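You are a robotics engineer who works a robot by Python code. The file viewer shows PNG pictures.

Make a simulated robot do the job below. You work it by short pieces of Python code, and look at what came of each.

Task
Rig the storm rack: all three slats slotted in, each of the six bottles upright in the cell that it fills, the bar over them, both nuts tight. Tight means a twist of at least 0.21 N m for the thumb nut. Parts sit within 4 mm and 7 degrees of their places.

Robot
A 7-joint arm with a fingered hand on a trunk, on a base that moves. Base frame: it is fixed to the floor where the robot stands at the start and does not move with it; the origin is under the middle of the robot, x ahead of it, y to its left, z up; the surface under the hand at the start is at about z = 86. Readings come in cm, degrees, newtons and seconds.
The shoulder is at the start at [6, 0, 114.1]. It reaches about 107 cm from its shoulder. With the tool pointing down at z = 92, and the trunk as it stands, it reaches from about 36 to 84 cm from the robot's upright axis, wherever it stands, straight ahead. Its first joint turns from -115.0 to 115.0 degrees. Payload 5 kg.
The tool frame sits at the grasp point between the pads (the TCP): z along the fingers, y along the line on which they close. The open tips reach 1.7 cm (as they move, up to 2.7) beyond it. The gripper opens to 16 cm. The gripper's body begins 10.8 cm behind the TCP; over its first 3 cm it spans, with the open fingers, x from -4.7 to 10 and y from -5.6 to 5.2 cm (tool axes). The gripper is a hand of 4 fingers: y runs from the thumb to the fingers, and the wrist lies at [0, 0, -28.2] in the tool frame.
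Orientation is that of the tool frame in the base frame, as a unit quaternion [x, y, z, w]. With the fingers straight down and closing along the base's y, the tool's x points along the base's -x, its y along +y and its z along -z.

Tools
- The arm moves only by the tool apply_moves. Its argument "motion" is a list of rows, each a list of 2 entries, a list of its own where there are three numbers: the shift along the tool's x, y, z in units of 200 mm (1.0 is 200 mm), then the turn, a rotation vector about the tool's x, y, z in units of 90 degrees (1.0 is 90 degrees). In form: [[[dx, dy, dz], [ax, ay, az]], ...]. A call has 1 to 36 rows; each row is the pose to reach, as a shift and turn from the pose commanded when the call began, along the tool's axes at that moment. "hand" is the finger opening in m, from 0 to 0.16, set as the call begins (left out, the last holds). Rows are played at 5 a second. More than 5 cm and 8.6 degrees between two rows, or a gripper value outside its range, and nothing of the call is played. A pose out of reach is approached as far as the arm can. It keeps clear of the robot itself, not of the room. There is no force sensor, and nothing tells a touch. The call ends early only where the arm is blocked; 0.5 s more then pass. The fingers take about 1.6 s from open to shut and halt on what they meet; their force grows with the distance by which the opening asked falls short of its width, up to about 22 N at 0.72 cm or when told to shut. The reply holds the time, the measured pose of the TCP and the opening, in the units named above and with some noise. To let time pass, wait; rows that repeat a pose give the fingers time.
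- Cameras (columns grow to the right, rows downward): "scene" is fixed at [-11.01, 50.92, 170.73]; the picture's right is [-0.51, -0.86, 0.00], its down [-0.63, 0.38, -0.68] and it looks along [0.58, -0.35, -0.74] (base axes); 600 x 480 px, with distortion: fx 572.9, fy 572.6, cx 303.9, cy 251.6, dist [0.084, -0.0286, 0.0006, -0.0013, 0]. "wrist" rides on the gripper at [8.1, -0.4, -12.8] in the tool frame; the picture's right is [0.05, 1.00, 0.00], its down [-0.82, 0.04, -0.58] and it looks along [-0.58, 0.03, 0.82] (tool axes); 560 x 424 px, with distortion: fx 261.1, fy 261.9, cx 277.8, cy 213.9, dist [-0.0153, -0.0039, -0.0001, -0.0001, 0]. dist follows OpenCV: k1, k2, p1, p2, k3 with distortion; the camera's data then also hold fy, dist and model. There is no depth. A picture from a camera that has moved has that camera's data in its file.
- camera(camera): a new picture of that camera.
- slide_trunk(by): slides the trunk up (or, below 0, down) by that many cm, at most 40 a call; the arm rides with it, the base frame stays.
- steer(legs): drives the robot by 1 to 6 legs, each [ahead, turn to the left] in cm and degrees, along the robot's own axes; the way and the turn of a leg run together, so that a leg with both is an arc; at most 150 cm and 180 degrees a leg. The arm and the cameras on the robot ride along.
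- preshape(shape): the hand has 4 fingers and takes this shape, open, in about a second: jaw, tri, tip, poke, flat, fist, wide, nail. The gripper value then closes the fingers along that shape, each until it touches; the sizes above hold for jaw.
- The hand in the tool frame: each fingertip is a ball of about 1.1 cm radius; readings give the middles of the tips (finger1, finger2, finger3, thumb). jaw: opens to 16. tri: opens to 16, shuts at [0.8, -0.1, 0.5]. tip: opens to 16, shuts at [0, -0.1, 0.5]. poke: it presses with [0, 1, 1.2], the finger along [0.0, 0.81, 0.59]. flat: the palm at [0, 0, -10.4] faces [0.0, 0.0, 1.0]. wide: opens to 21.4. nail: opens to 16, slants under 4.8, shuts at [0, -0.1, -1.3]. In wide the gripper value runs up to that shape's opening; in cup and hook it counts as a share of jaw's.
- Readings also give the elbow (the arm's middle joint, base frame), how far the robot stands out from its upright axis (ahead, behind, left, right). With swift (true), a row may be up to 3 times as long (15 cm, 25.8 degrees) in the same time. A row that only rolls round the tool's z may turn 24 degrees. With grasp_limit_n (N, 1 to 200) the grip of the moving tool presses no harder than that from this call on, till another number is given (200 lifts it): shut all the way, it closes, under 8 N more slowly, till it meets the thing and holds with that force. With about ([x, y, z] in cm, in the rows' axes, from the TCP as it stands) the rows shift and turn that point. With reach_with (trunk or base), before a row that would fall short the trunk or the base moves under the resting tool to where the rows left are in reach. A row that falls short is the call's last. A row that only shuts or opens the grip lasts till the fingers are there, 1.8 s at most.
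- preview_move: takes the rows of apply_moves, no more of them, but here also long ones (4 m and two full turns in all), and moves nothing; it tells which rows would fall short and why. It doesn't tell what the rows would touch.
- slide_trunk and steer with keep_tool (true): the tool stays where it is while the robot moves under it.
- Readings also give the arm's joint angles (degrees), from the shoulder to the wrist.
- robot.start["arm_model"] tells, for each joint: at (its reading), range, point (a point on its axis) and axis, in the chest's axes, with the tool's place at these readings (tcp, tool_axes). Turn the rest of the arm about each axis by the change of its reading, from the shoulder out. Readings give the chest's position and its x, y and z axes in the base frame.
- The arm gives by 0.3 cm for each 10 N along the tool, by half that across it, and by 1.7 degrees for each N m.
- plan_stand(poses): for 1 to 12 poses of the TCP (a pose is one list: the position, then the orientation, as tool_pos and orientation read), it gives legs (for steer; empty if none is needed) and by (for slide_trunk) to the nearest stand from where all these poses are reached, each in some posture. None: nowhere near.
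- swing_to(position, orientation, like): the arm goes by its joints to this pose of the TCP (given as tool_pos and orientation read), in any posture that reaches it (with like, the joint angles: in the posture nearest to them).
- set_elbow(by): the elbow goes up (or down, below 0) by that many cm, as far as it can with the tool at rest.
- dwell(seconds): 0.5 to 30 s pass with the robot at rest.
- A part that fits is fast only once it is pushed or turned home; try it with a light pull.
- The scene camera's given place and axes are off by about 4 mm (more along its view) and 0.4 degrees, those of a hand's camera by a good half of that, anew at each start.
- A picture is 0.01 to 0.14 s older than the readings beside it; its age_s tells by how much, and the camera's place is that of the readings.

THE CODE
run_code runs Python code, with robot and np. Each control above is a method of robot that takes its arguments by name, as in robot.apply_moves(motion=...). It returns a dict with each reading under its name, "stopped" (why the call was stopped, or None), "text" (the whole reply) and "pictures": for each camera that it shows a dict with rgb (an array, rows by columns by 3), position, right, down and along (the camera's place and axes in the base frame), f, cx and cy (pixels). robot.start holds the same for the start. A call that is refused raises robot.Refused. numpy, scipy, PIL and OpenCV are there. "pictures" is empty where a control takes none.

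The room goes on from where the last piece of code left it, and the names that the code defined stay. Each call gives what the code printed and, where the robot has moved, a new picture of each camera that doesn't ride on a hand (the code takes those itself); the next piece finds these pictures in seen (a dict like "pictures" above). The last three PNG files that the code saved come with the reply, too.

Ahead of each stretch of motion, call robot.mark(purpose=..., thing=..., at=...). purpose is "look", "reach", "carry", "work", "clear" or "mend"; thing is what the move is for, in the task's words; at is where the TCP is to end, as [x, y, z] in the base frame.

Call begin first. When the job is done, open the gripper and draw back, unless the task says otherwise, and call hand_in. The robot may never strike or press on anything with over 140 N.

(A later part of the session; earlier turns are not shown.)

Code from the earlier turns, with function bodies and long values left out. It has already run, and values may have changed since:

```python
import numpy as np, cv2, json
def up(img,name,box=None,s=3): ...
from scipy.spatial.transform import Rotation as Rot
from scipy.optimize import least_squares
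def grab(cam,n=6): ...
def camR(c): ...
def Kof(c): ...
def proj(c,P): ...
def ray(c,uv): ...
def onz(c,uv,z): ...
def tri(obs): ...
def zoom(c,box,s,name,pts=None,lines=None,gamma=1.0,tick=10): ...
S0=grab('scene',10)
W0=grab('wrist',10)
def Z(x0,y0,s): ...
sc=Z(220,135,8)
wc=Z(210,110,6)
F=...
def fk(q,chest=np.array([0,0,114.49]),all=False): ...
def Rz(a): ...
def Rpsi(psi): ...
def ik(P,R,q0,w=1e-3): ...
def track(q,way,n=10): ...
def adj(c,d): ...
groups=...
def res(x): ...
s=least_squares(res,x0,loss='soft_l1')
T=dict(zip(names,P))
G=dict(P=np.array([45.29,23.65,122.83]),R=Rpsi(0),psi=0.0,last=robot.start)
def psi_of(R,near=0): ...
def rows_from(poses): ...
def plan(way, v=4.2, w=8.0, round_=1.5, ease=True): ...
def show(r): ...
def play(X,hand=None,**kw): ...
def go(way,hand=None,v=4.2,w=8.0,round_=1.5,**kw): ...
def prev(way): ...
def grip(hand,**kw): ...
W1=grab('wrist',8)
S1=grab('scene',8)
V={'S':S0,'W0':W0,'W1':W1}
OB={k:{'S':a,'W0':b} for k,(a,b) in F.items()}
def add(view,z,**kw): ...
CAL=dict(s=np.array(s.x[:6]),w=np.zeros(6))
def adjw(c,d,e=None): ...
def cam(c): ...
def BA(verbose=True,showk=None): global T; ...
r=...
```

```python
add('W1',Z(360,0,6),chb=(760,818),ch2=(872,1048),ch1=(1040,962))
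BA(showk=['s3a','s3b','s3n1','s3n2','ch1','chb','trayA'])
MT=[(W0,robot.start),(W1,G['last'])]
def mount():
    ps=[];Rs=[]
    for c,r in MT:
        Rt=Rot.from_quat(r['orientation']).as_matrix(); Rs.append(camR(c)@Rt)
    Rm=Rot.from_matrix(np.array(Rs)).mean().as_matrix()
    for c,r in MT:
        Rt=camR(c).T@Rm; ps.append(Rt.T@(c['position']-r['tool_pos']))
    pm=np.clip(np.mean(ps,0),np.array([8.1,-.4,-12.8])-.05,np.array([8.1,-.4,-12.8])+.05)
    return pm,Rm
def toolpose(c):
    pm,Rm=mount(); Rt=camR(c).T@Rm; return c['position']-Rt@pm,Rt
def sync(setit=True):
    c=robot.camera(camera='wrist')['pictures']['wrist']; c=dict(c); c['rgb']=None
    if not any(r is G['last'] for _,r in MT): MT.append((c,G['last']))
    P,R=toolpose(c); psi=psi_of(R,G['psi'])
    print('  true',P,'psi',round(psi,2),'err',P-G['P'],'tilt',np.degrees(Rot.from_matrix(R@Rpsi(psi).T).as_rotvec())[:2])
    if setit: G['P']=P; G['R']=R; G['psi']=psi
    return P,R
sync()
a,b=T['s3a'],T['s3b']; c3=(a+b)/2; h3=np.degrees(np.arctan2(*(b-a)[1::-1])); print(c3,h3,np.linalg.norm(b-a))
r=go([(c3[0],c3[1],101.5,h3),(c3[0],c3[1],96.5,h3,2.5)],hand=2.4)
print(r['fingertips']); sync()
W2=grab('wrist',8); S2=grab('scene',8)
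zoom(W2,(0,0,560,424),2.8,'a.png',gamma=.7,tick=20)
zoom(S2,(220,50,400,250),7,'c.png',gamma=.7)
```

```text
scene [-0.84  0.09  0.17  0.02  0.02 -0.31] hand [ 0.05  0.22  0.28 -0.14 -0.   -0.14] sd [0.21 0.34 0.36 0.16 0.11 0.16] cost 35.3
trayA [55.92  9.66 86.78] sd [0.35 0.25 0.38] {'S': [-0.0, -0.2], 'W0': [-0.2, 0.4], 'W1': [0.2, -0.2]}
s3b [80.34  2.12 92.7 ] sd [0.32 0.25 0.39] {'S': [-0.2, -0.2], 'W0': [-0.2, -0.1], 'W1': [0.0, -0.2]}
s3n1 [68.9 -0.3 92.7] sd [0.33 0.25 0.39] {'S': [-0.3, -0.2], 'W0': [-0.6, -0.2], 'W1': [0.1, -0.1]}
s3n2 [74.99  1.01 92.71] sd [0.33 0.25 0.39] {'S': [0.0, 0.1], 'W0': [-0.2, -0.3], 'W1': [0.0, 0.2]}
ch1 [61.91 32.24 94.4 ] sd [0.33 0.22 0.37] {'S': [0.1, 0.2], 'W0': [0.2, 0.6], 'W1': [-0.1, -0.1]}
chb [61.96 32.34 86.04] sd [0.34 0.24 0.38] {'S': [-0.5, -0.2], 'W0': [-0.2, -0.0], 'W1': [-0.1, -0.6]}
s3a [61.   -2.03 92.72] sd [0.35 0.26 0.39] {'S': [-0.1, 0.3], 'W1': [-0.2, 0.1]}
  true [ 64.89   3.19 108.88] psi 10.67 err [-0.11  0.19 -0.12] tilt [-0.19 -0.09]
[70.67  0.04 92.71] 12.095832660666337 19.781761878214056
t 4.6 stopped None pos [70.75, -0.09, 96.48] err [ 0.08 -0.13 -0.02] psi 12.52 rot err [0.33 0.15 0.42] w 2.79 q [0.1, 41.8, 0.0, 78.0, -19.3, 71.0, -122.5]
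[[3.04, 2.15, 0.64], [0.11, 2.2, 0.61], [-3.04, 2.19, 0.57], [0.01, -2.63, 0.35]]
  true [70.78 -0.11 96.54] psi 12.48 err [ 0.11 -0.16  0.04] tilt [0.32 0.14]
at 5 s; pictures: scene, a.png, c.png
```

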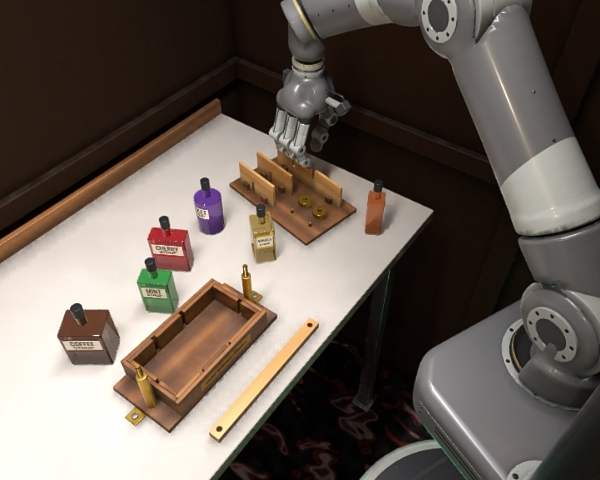

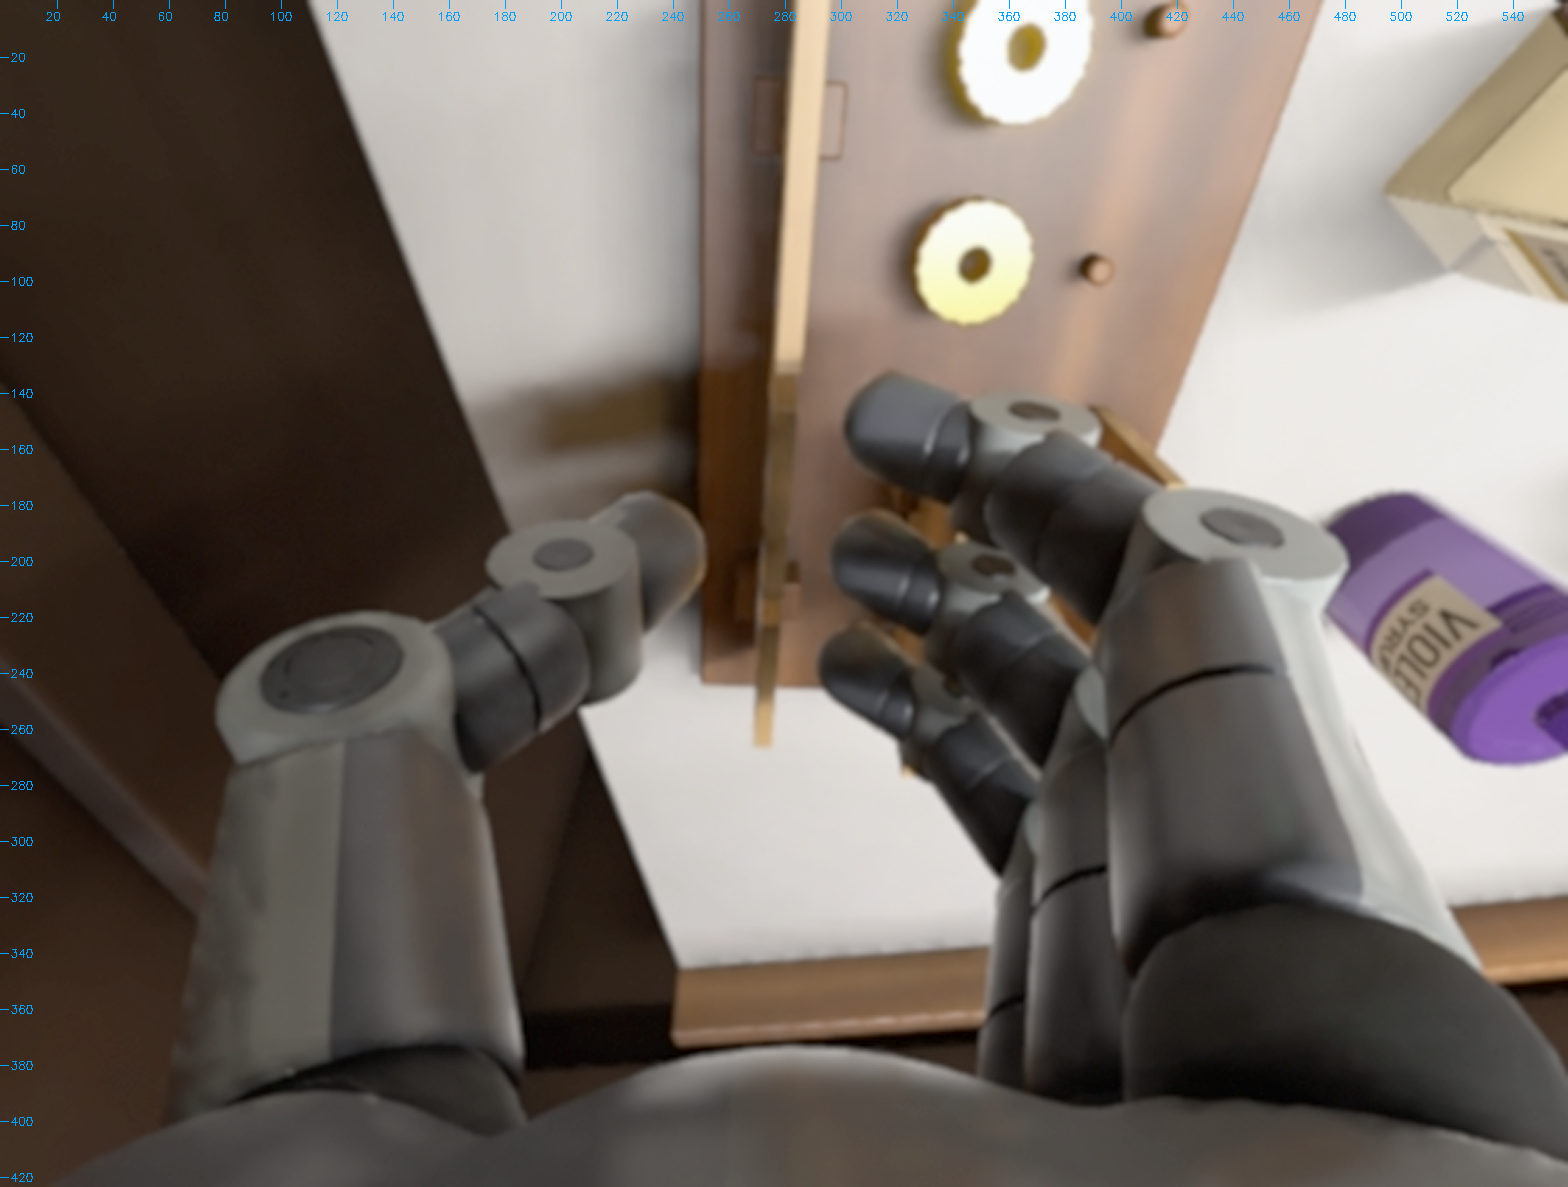

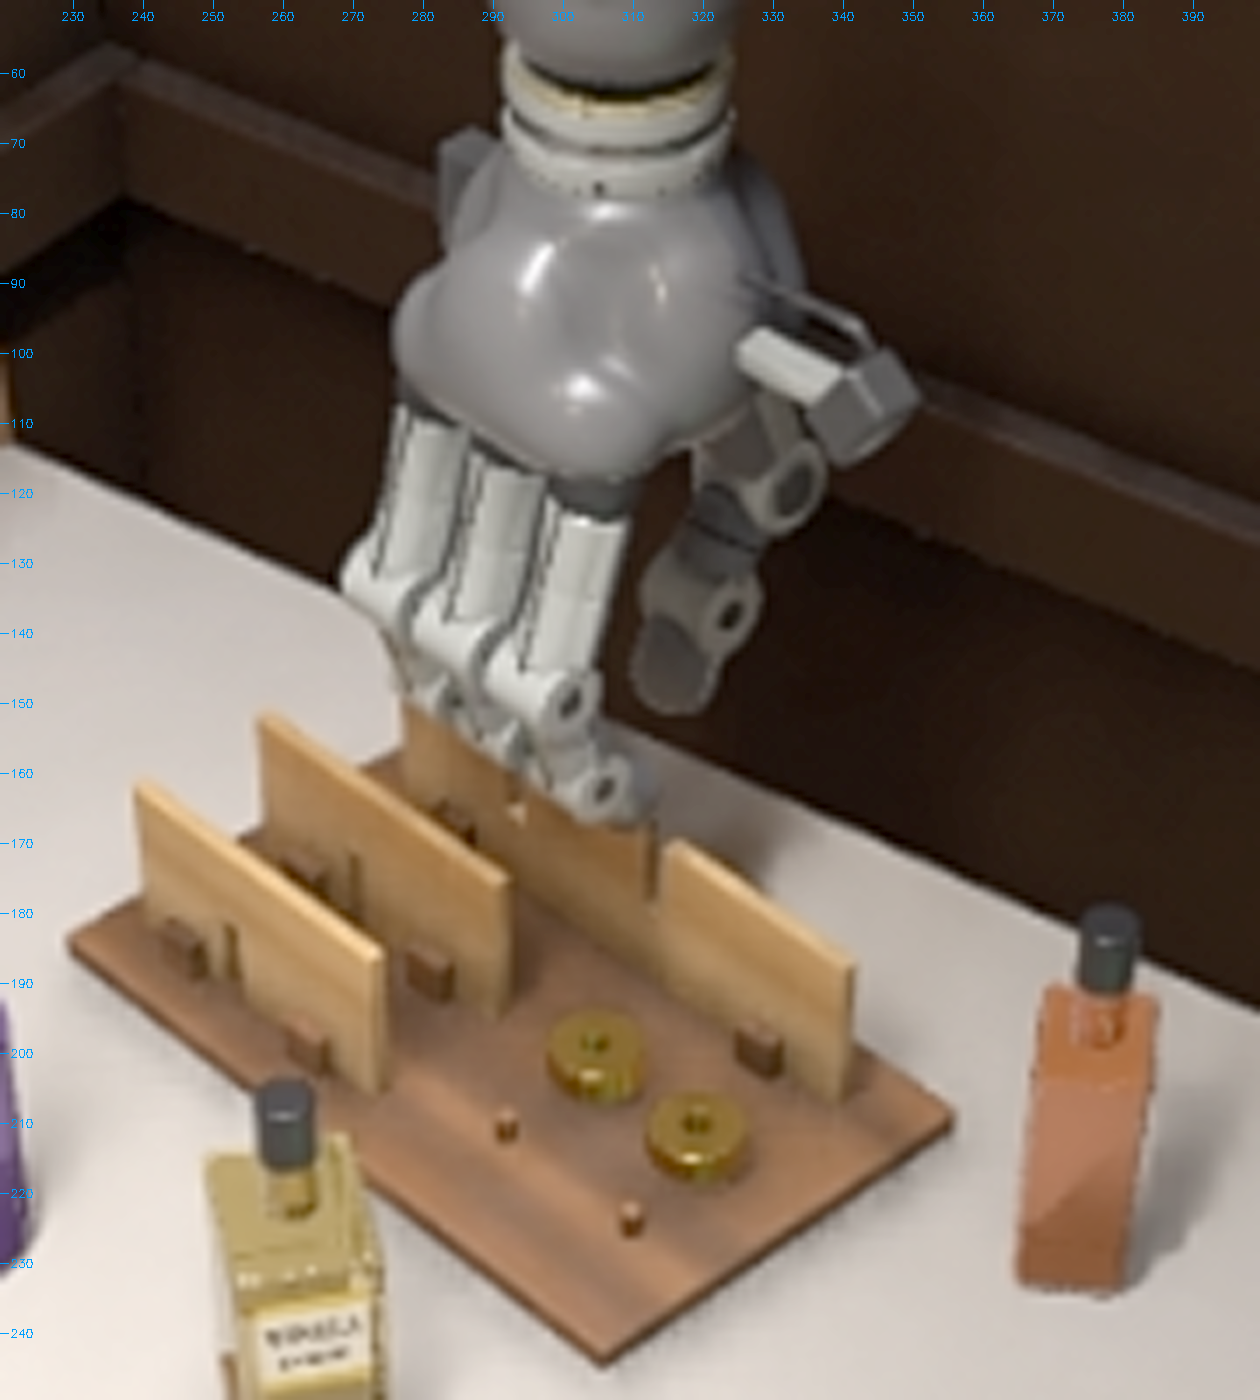

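```python
V['W2']=W2
w2=Z(0,0,2.8); s2=Z(220,50,7)
add('W2',w2,nut1=(1026,47),nut2=(975,264),peg1=(1168,19),peg2=(1098,270),s3b=(763,746),s3n1=(787,376),s3n2=(771,611))
add('W1',Z(200,20,6),trayD=(200,1176)); add('W2',w2,trayD=(702,685)); groups[4].append('trayD')
add('W1',Z(0,0,2.8),tabFar=(658,845)); add('W2',w2,tabFar=(679,968)); add('S',Z(170,60,6),tabFar=(312,317)); groups[9].append('tabFar')
BA(showk=['s3a','s3b','s3n1','s3n2','nut1','nut2','trayD','tabFar','peg2'])
Pt,Rt=toolpose(W2)
for k,(a_,b_) in dict(f1d=((603,790),(1035,411)),f1m=((568,706),(1241,527)),thd=((731,615),(563,553)),thm=((795,484),(332,670))).items():
    p,e=tri([(cam(S2),s2(*a_)),(cam(W2),w2(*b_))]); print(k,Rt.T@(p-Pt),e)
tips=np.array(G['last']['fingertips'])@Rt.T+Pt
c=cam(W2); ln=[]
for t in tips:
    d=t-c['position']; d/=np.linalg.norm(d); e1=np.cross(d,[0,0,1]); e1/=np.linalg.norm(e1); e2=np.cross(d,e1)
    cir=[t+1.1*(np.cos(x)*e1+np.sin(x)*e2) for x in np.linspace(0,2*np.pi,17)]; ln+=list(zip(cir[:-1],cir[1:]))
zoom(c,(180,90,400,290),6,'a.png',pts=list(tips)+[T['s3b'],T['s3n1'],T['s3n2']],lines=ln,gamma=.7)
for k in ['s3a','s3b','s3n1','s3n2','s2a']: print(k,Rt.T@(T[k]-Pt))
```

```text
scene [-0.47  0.06  0.19  0.05  0.08 -0.3 ] hand [ 0.11  0.39  0.42 -0.08  0.01 -0.12] sd [0.22 0.4  0.41 0.13 0.1  0.16] cost 47.8
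nut1 [61.26  3.27 88.8 ] sd [0.38 0.25 0.43] {'S': [0.2, -0.1], 'W0': [0.5, 0.1], 'W1': [0.3, -0.1], 'W2': [-0.1, -0.0]}
nut2 [65.78  4.03 88.8 ] sd [0.37 0.25 0.43] {'S': [0.3, -0.0], 'W0': [0.4, 0.2], 'W1': [0.3, 0.5], 'W2': [-0.1, -0.2]}
s3b [80.42  2.25 92.76] sd [0.35 0.25 0.43] {'S': [-0.3, -0.2], 'W0': [-0.2, -0.1], 'W1': [0.1, -0.2], 'W2': [-0.1, -0.1]}
s3n1 [68.9  -0.21 92.75] sd [0.37 0.25 0.43] {'S': [0.1, 0.0], 'W0': [-0.9, -0.7], 'W1': [-0.1, -1.1], 'W2': [0.2, 3.5]}
s3n2 [75.15  1.11 92.75] sd [0.36 0.25 0.43] {'S': [-0.0, -0.1], 'W0': [-0.3, -0.1], 'W1': [-0.2, 0.6], 'W2': [0.2, -0.2]}
s3a [61.14 -1.9  92.77] sd [0.38 0.25 0.43] {'S': [-0.1, 0.3], 'W1': [-0.2, 0.0]}
peg2 [65.12  7.59 87.98] sd [0.37 0.24 0.43] {'S': [0.2, 0.1], 'W1': [0.2, -0.1], 'W2': [-0.1, 0.1]}
trayD [83.63  0.42 86.88] sd [0.36 0.26 0.44] {'W1': [0.5, 0.5], 'W2': [-0.3, -0.4]}
tabFar [107.05   3.93  86.15] sd [0.36 0.27 0.44] {'W1': [-0.0, 0.1], 'W2': [-0.2, -0.1], 'S': [-0.1, 0.2]}
f1d [ 3.33  4.27 -1.05] [[-0.0, -0.0], [-0.0, -0.0]]
f1m [ 3.4   5.75 -4.86] [[-0.1, -0.1], [-0.1, -0.5]]
thd [ 0.56 -3.67 -1.72] [[-0.0, -0.0], [-0.1, -0.2]]
thm [ 1.15 -5.59 -5.68] [[0.0, 0.0], [0.0, 0.2]]
s3a [9.8  0.32 3.79]
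s3b [-9.93  0.2   3.78]
s3n1 [1.85 0.29 3.8 ]
s3n2 [-4.53  0.23  3.79]
s2a [-0.06  5.21  3.82]
at 5 s; pictures: a.png
```

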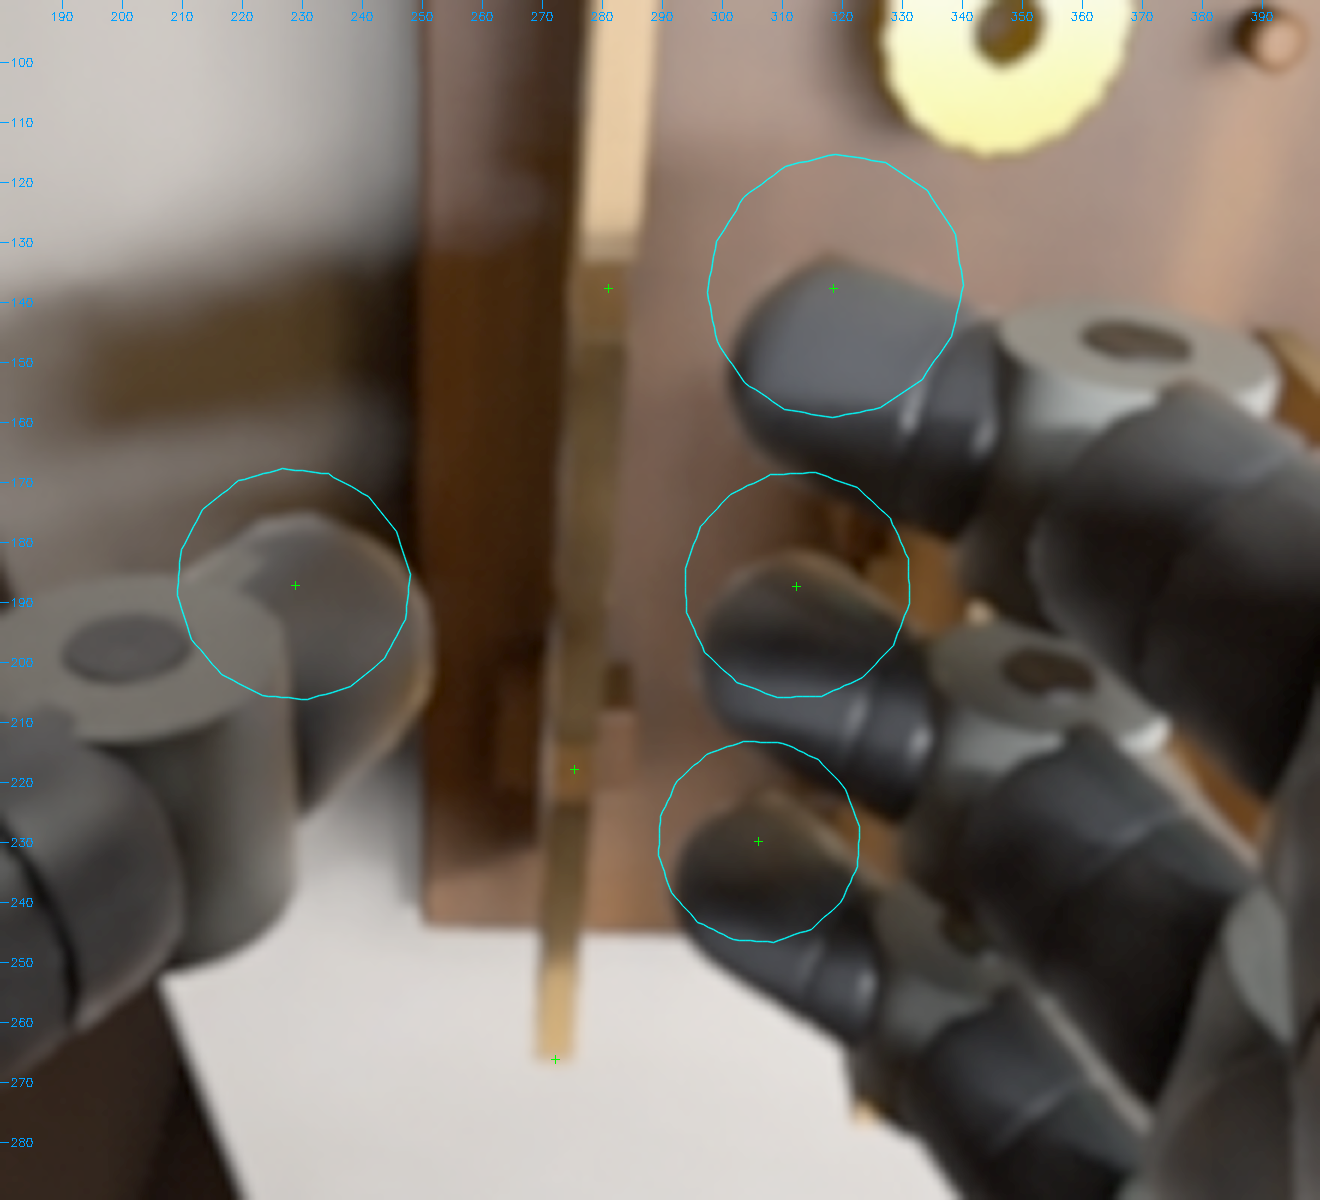

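```python
OB['s3n1']['W2']=np.array([280.7,140.])
EXTRA=[]
def tipshift(d):
    pm,Rm=mount(); p=np.array([0,0,0.])-pm
    return Rm.T@d[:3]+np.cross(np.radians(Rm.T@d[3:6]),p)
def BA(verbose=True,showk=None):
    global T,CV
    ks=[k for k in OB if len(OB[k])>=2]; wv=[v for v in V if v!='S']
    for k in ks:
        if k not in T: T[k]=tri([(cam(V[v]),uv) for v,uv in OB[k].items()])[0]
    idx={v:[i for i,k in enumerate(ks) if v in OB[k]] for v in V}; UV={v:np.array([OB[ks[i]][v] for i in idx[v]]) for v in V}
    n0=12+6*len(wv); pm,Rm=mount()
    gi=[[ks.index(k) for k in g if k in ks] for g in groups]
    rob=lambda r:np.sign(r)*np.sqrt(2*2.25*(np.sqrt(1+r*r/2.25)-1)+1e-18) if False else r/(1+r*r/4)**.25
    def cams(x):
        C={'S':adj(V['S'],x[:6])}
        for j,v in enumerate(wv): C[v]=adjw(V[v],x[6:12],x[12+6*j:18+6*j])
        return C
    def res(x):
        C=cams(x); P=x[n0:].reshape(-1,3); r=[x[:3]/.4,x[3:6]/.4,x[6:9]/.2,x[9:12]/.2,x[12:n0]/np.tile([.02]*3+[.04]*3,len(wv))]
        ts=Rm.T@x[6:9]+np.cross(np.radians(Rm.T@x[9:12]),-pm); r.append((ts[:2]-[.08,-.07])/.12)
        for v in V:
            if len(idx[v]): r.append(rob(((proj(C[v],P[idx[v]])-UV[v])/(.35 if v=='S' else .5)).ravel()))
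        for g in gi:
            if len(g)>1: z=P[g,2]; r.append((z-z.mean())/.04)
        for f in EXTRA: r.append(np.atleast_1d(f(lambda k:P[ks.index(k)])))
        return np.concatenate(r)
    x0=np.r_[CAL['s'],CAL['w'],np.zeros(6*len(wv)),np.array([T[k] for k in ks]).ravel()]
    s=least_squares(res,x0,max_nfev=25); CAL['s']=s.x[:6]; CAL['w']=s.x[6:12]
    sd_=np.sqrt(np.diag(np.linalg.inv(s.jac.T@s.jac)))
    print('scene',CAL['s'],'hand',CAL['w'],'sd',sd_[6:12],'tipshift',tipshift(CAL['w']),'cost',round(s.cost,1))
    CV=C=cams(s.x); P=s.x[n0:].reshape(-1,3)
    for i,(k,p) in enumerate(zip(ks,P)):
        T[k]=p; e={v:np.round(proj(C[v],p)[0]-uv,1).tolist() for v,uv in OB[k].items()}
        if (verbose and (showk is None or k in showk)) or np.abs(list(e.values())).max()>1.6: print(k,p,'sd',sd_[n0+3*i:n0+3*i+3],e)
BA(showk=['s3a','s3b','s3n1','s3n2','nut1','nut2','trayD','tabFar','slotR','slotL'])
Pt,Rt=toolpose(W2)
for k in ['s3a','s3b','s3n1','s3n2','s2a']: print(k,Rt.T@(T[k]-Pt))
for k,(a_,b_) in dict(f1d=((603,790),(1035,411)),f1m=((568,706),(1241,527)),thd=((731,615),(563,553)),thm=((795,484),(332,670))).items():
    p,e=tri([(cam(S2),s2(*a_)),(cam(W2),w2(*b_))]); print(k,Rt.T@(p-Pt),e)
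```

```text
scene [-0.92  0.06  0.25 -0.01  0.09 -0.37] hand [-0.01 -0.01  0.06 -0.13 -0.04 -0.08] sd [0.1  0.13 0.16 0.1  0.08 0.12] tipshift [-0.05 -0.02  0.04] cost 45.0
slotR [46.56 28.65 91.13] sd [0.13 0.12 0.21] {'S': [0.1, -0.1], 'W0': [0.3, 0.0]}
slotL [39.05 46.55 91.12] sd [0.14 0.14 0.21] {'S': [0.2, -0.2], 'W0': [0.9, 0.1]}
nut1 [60.79  3.02 88.84] sd [0.11 0.11 0.21] {'S': [0.3, -0.1], 'W0': [0.4, 0.1], 'W1': [0.3, -0.2], 'W2': [-0.1, 0.1]}
nut2 [65.32  3.78 88.84] sd [0.11 0.11 0.21] {'S': [0.4, -0.0], 'W0': [0.3, 0.1], 'W1': [0.3, 0.4], 'W2': [-0.1, -0.1]}
s3b [80.01  1.99 92.78] sd [0.13 0.11 0.21] {'S': [-0.2, -0.2], 'W0': [-0.1, -0.2], 'W1': [0.1, -0.2], 'W2': [-0.1, -0.0]}
s3n1 [68.6  -0.44 92.77] sd [0.11 0.11 0.21] {'S': [-0.3, -0.2], 'W0': [-0.5, -0.1], 'W1': [-0.0, 0.1], 'W2': [0.1, -0.1]}
s3n2 [74.71  0.85 92.77] sd [0.12 0.11 0.21] {'S': [0.0, -0.0], 'W0': [-0.2, -0.1], 'W1': [-0.3, 0.5], 'W2': [0.3, -0.2]}
s3a [60.68 -2.15 92.79] sd [0.11 0.12 0.21] {'S': [-0.1, 0.4], 'W1': [-0.2, 0.1]}
trayD [83.21  0.15 86.91] sd [0.15 0.11 0.22] {'W1': [0.4, 0.5], 'W2': [-0.3, -0.3]}
tabFar [106.69   3.64  86.18] sd [0.21 0.13 0.22] {'W1': [-0.1, -0.0], 'W2': [-0.2, -0.2], 'S': [-0.2, 0.1]}
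s3a [10.29  0.18  3.77]
s3b [-9.47  0.03  3.76]
s3n1 [2.19 0.13 3.78]
s3n2 [-4.05  0.07  3.77]
s2a [0.41 5.07 3.8 ]
f1d [ 3.82  4.14 -1.08] [[0.0, 0.0], [0.1, 0.2]]
f1m [ 3.89  5.62 -4.89] [[-0.0, -0.0], [-0.0, -0.2]]
thd [ 1.04 -3.84 -1.73] [[0.0, 0.0], [0.0, 0.1]]
thm [ 1.54 -5.85 -5.62] [[0.1, 0.1], [0.1, 0.6]]
at 5 s; pictures: none, as the robot has not moved
```

```python
a,b=T['s3a'],T['s3b']; c3=(a+b)/2; h3=np.degrees(np.arctan2(*(b-a)[1::-1])); print(c3,h3)
g=c3+Rpsi(h3)@np.array([0,.12,0])
r=go([(g[0],g[1],94.8,h3,1.5),(g[0],g[1],92.45,h3,1.2)],hand=1.2)
print(r['fingertips']); sync(False)
W3=grab('wrist',4)
r=grip(0); print(r['fingertips']); sync(False)
W4=grab('wrist',4); S4=grab('scene',6)
zoom(W3,(160,0,420,330),4,'a.png',gamma=.7,tick=20)
zoom(W4,(160,0,420,330),4,'b.png',gamma=.7,tick=20)
zoom(S4,(220,90,400,250),7,'c.png',gamma=.7)
```

```text
[70.34 -0.08 92.78] 12.0671855435221
t 5.9 stopped None pos [70.36, 0.1, 92.39] err [ 0.04  0.06 -0.06] psi 12.05 rot err [-0.23 -0.02 -0.02] w 1.21 q [-1.1, 44.0, -1.4, 80.7, -16.6, 64.8, -120.0]
[[3.07, 1.62, 0.56], [0.0, 1.58, 0.58], [-2.94, 1.54, 0.54], [0.08, -1.91, 0.33]]
  true [70.32  0.09 92.34] psi 11.99 err [-0.    0.05 -0.11] tilt [-0.18 -0.02]
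t 6.8 stopped None pos [70.36, 0.12, 92.38] err [ 0.04  0.08 -0.07] psi 12.05 rot err [-0.23 -0.02 -0.02] w 0.02 q [-1.1, 44.0, -1.4, 80.8, -16.6, 64.7, -120.0]
[[2.99, 1.15, 0.63], [-0.01, 1.18, 0.71], [-3.0, 1.19, 0.6], [0.06, -1.25, 0.39]]
  true [70.33  0.1  92.33] psi 12.0 err [ 0.01  0.07 -0.12] tilt [-0.18 -0.02]
at 7 s; pictures: scene, a.png, b.png, c.png
```

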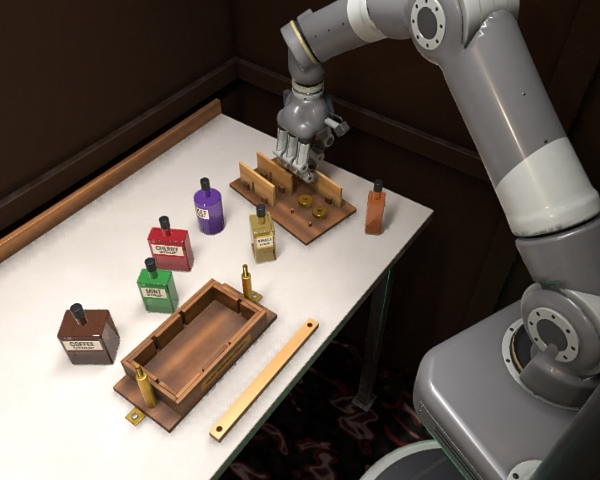

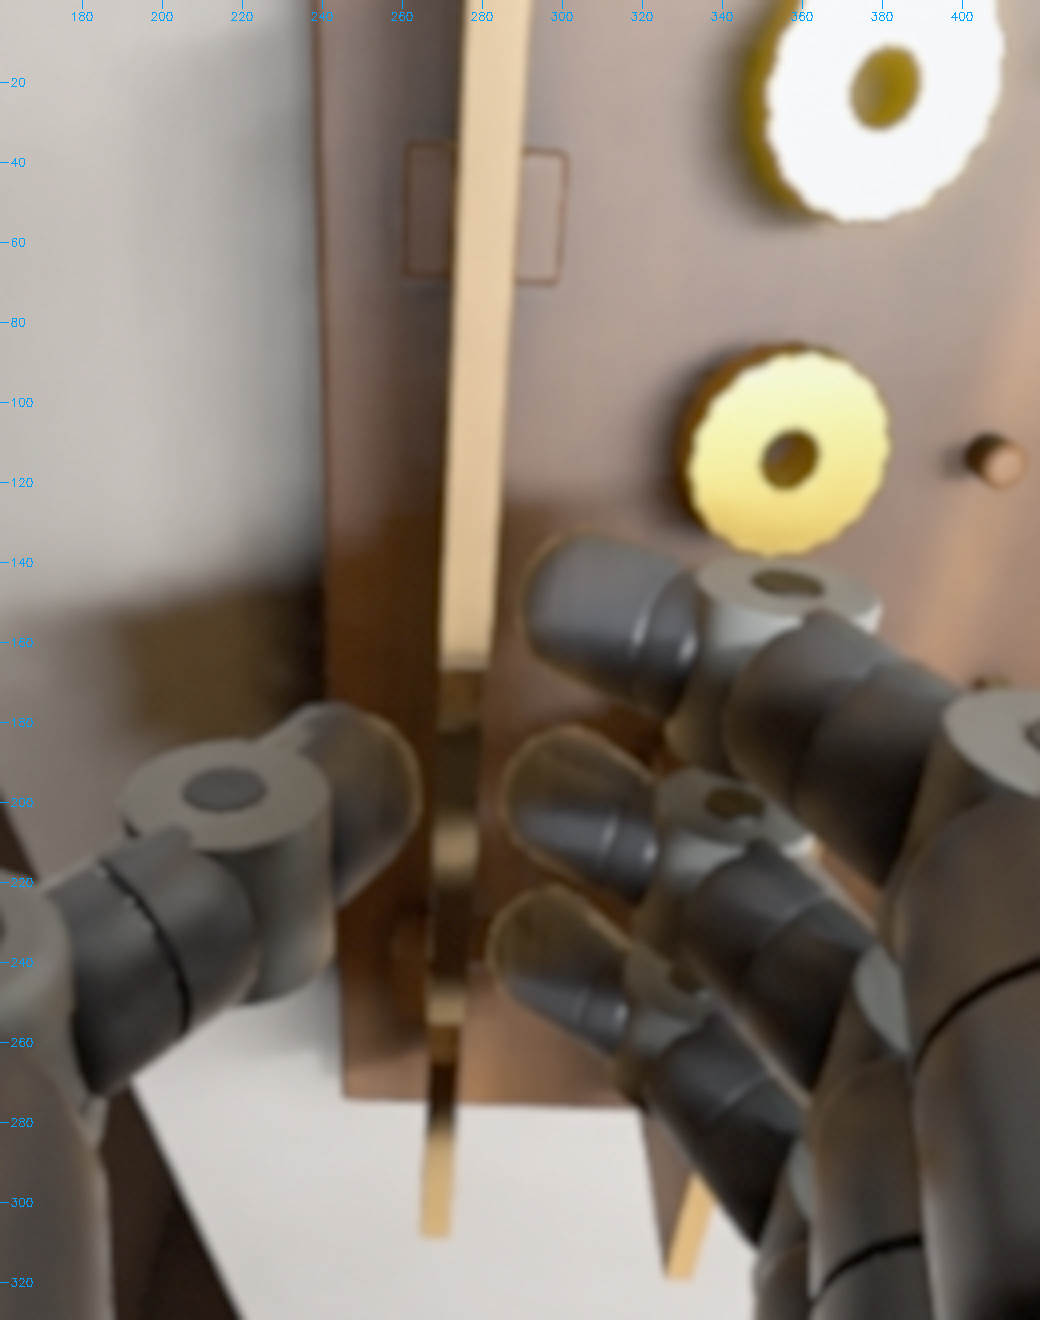

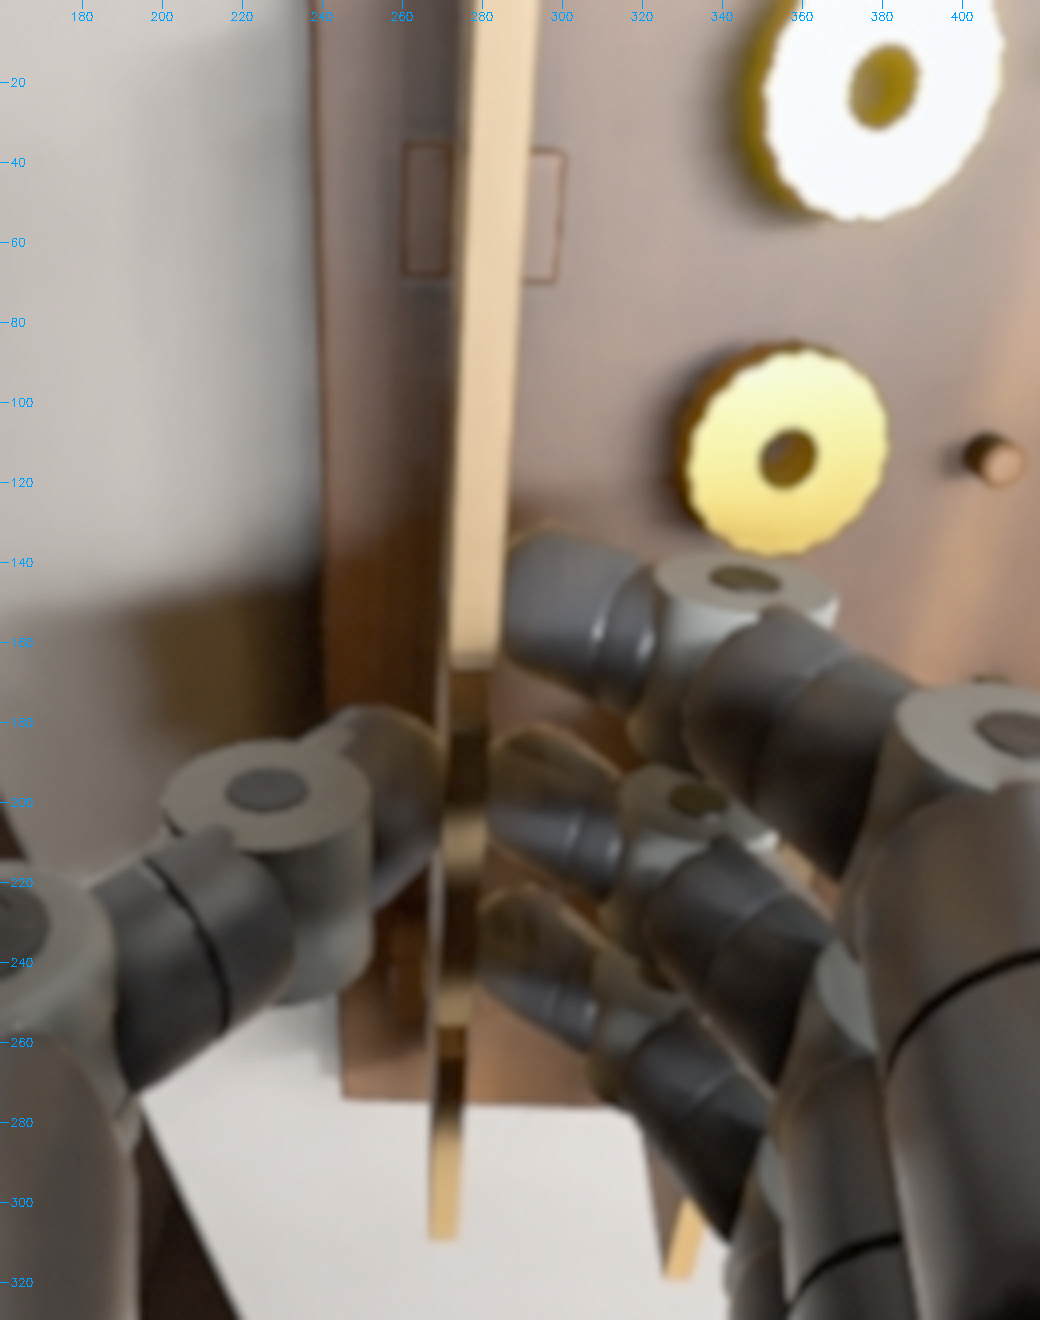

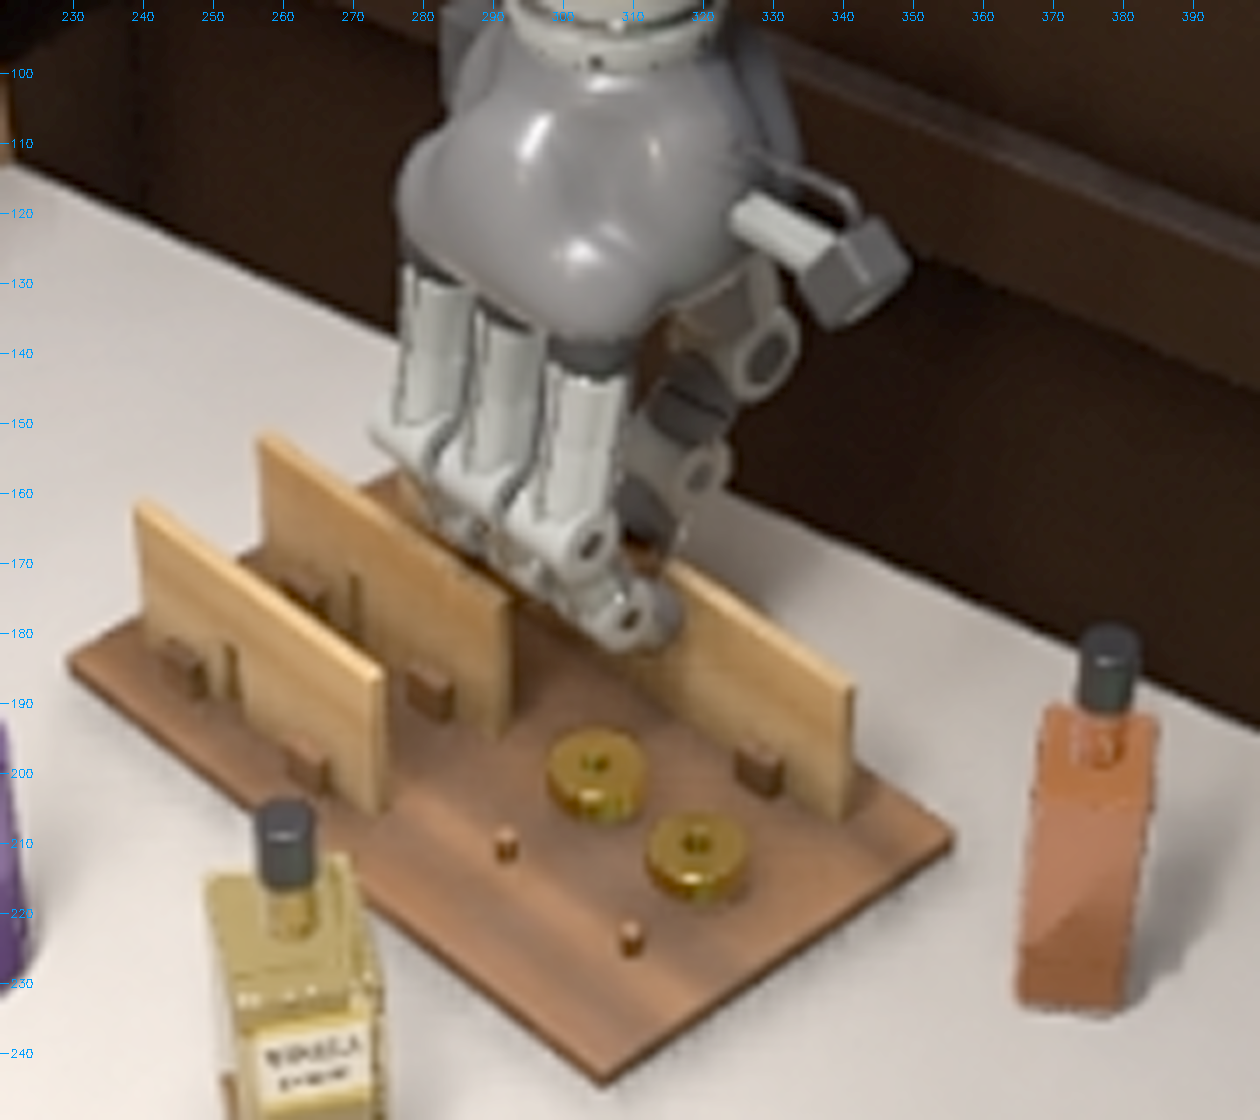

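```python
PG3,RG3=toolpose(W4)
def rackframe():
    O=(T['rimFR']+T['rimFL']+T['rimNL']+T['rimNR'])/4
    d=T['rimFL']-T['rimFR']+T['rimNL']-T['rimNR']; th=np.degrees(np.arctan2(d[1],d[0])); return O,th
O,th=rackframe(); print(O,th)
tg=(T['slotR']+T['slotL'])/2
robot.mark(purpose='carry',thing='long slat',at=[round(tg[0],1),round(tg[1],1),92.5])
x,y=G['P'][:2]
r=go([(x,y,94.5,h3,1.2),(x,y,102,h3,3.5)])
print(r['fingertips']); sync(False)
W5=grab('wrist',4); S5=grab('scene',6)
zoom(W5,(160,0,420,330),4,'b.png',gamma=.7,tick=20)
zoom(S5,(220,60,400,250),7,'c.png',gamma=.7)
prev([(x,y,106.5,h3),(tg[0],tg[1],107,th),(tg[0],tg[1],92.5,th)])
```

```text
[43.8  37.95 91.14] 112.66546478627893
t 8.5 stopped None pos [70.25, 0.03, 102.12] err [-0.07 -0.01  0.12] psi 12.05 rot err [-0.23 -0.02 -0.02] w 0.07 q [-1.0, 37.6, -1.4, 76.7, -21.1, 77.5, -124.3]
[[2.99, 1.15, 0.63], [0.02, 1.13, 0.6], [-2.95, 1.12, 0.62], [0.01, -1.17, 0.38]]
  true [ 70.19   0.05 102.02] psi 11.97 err [-0.13  0.02  0.02] tilt [-0.26 -0.1 ]
every row is in reach
fingertips at the last pose, as now bent (base frame): [[42.9, 34.5, 91.7], [41.8, 37.3, 91.7], [40.6, 40.1, 91.7], [43.9, 38.2, 91.9]]
at 9 s; pictures: scene, b.png, c.png
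```

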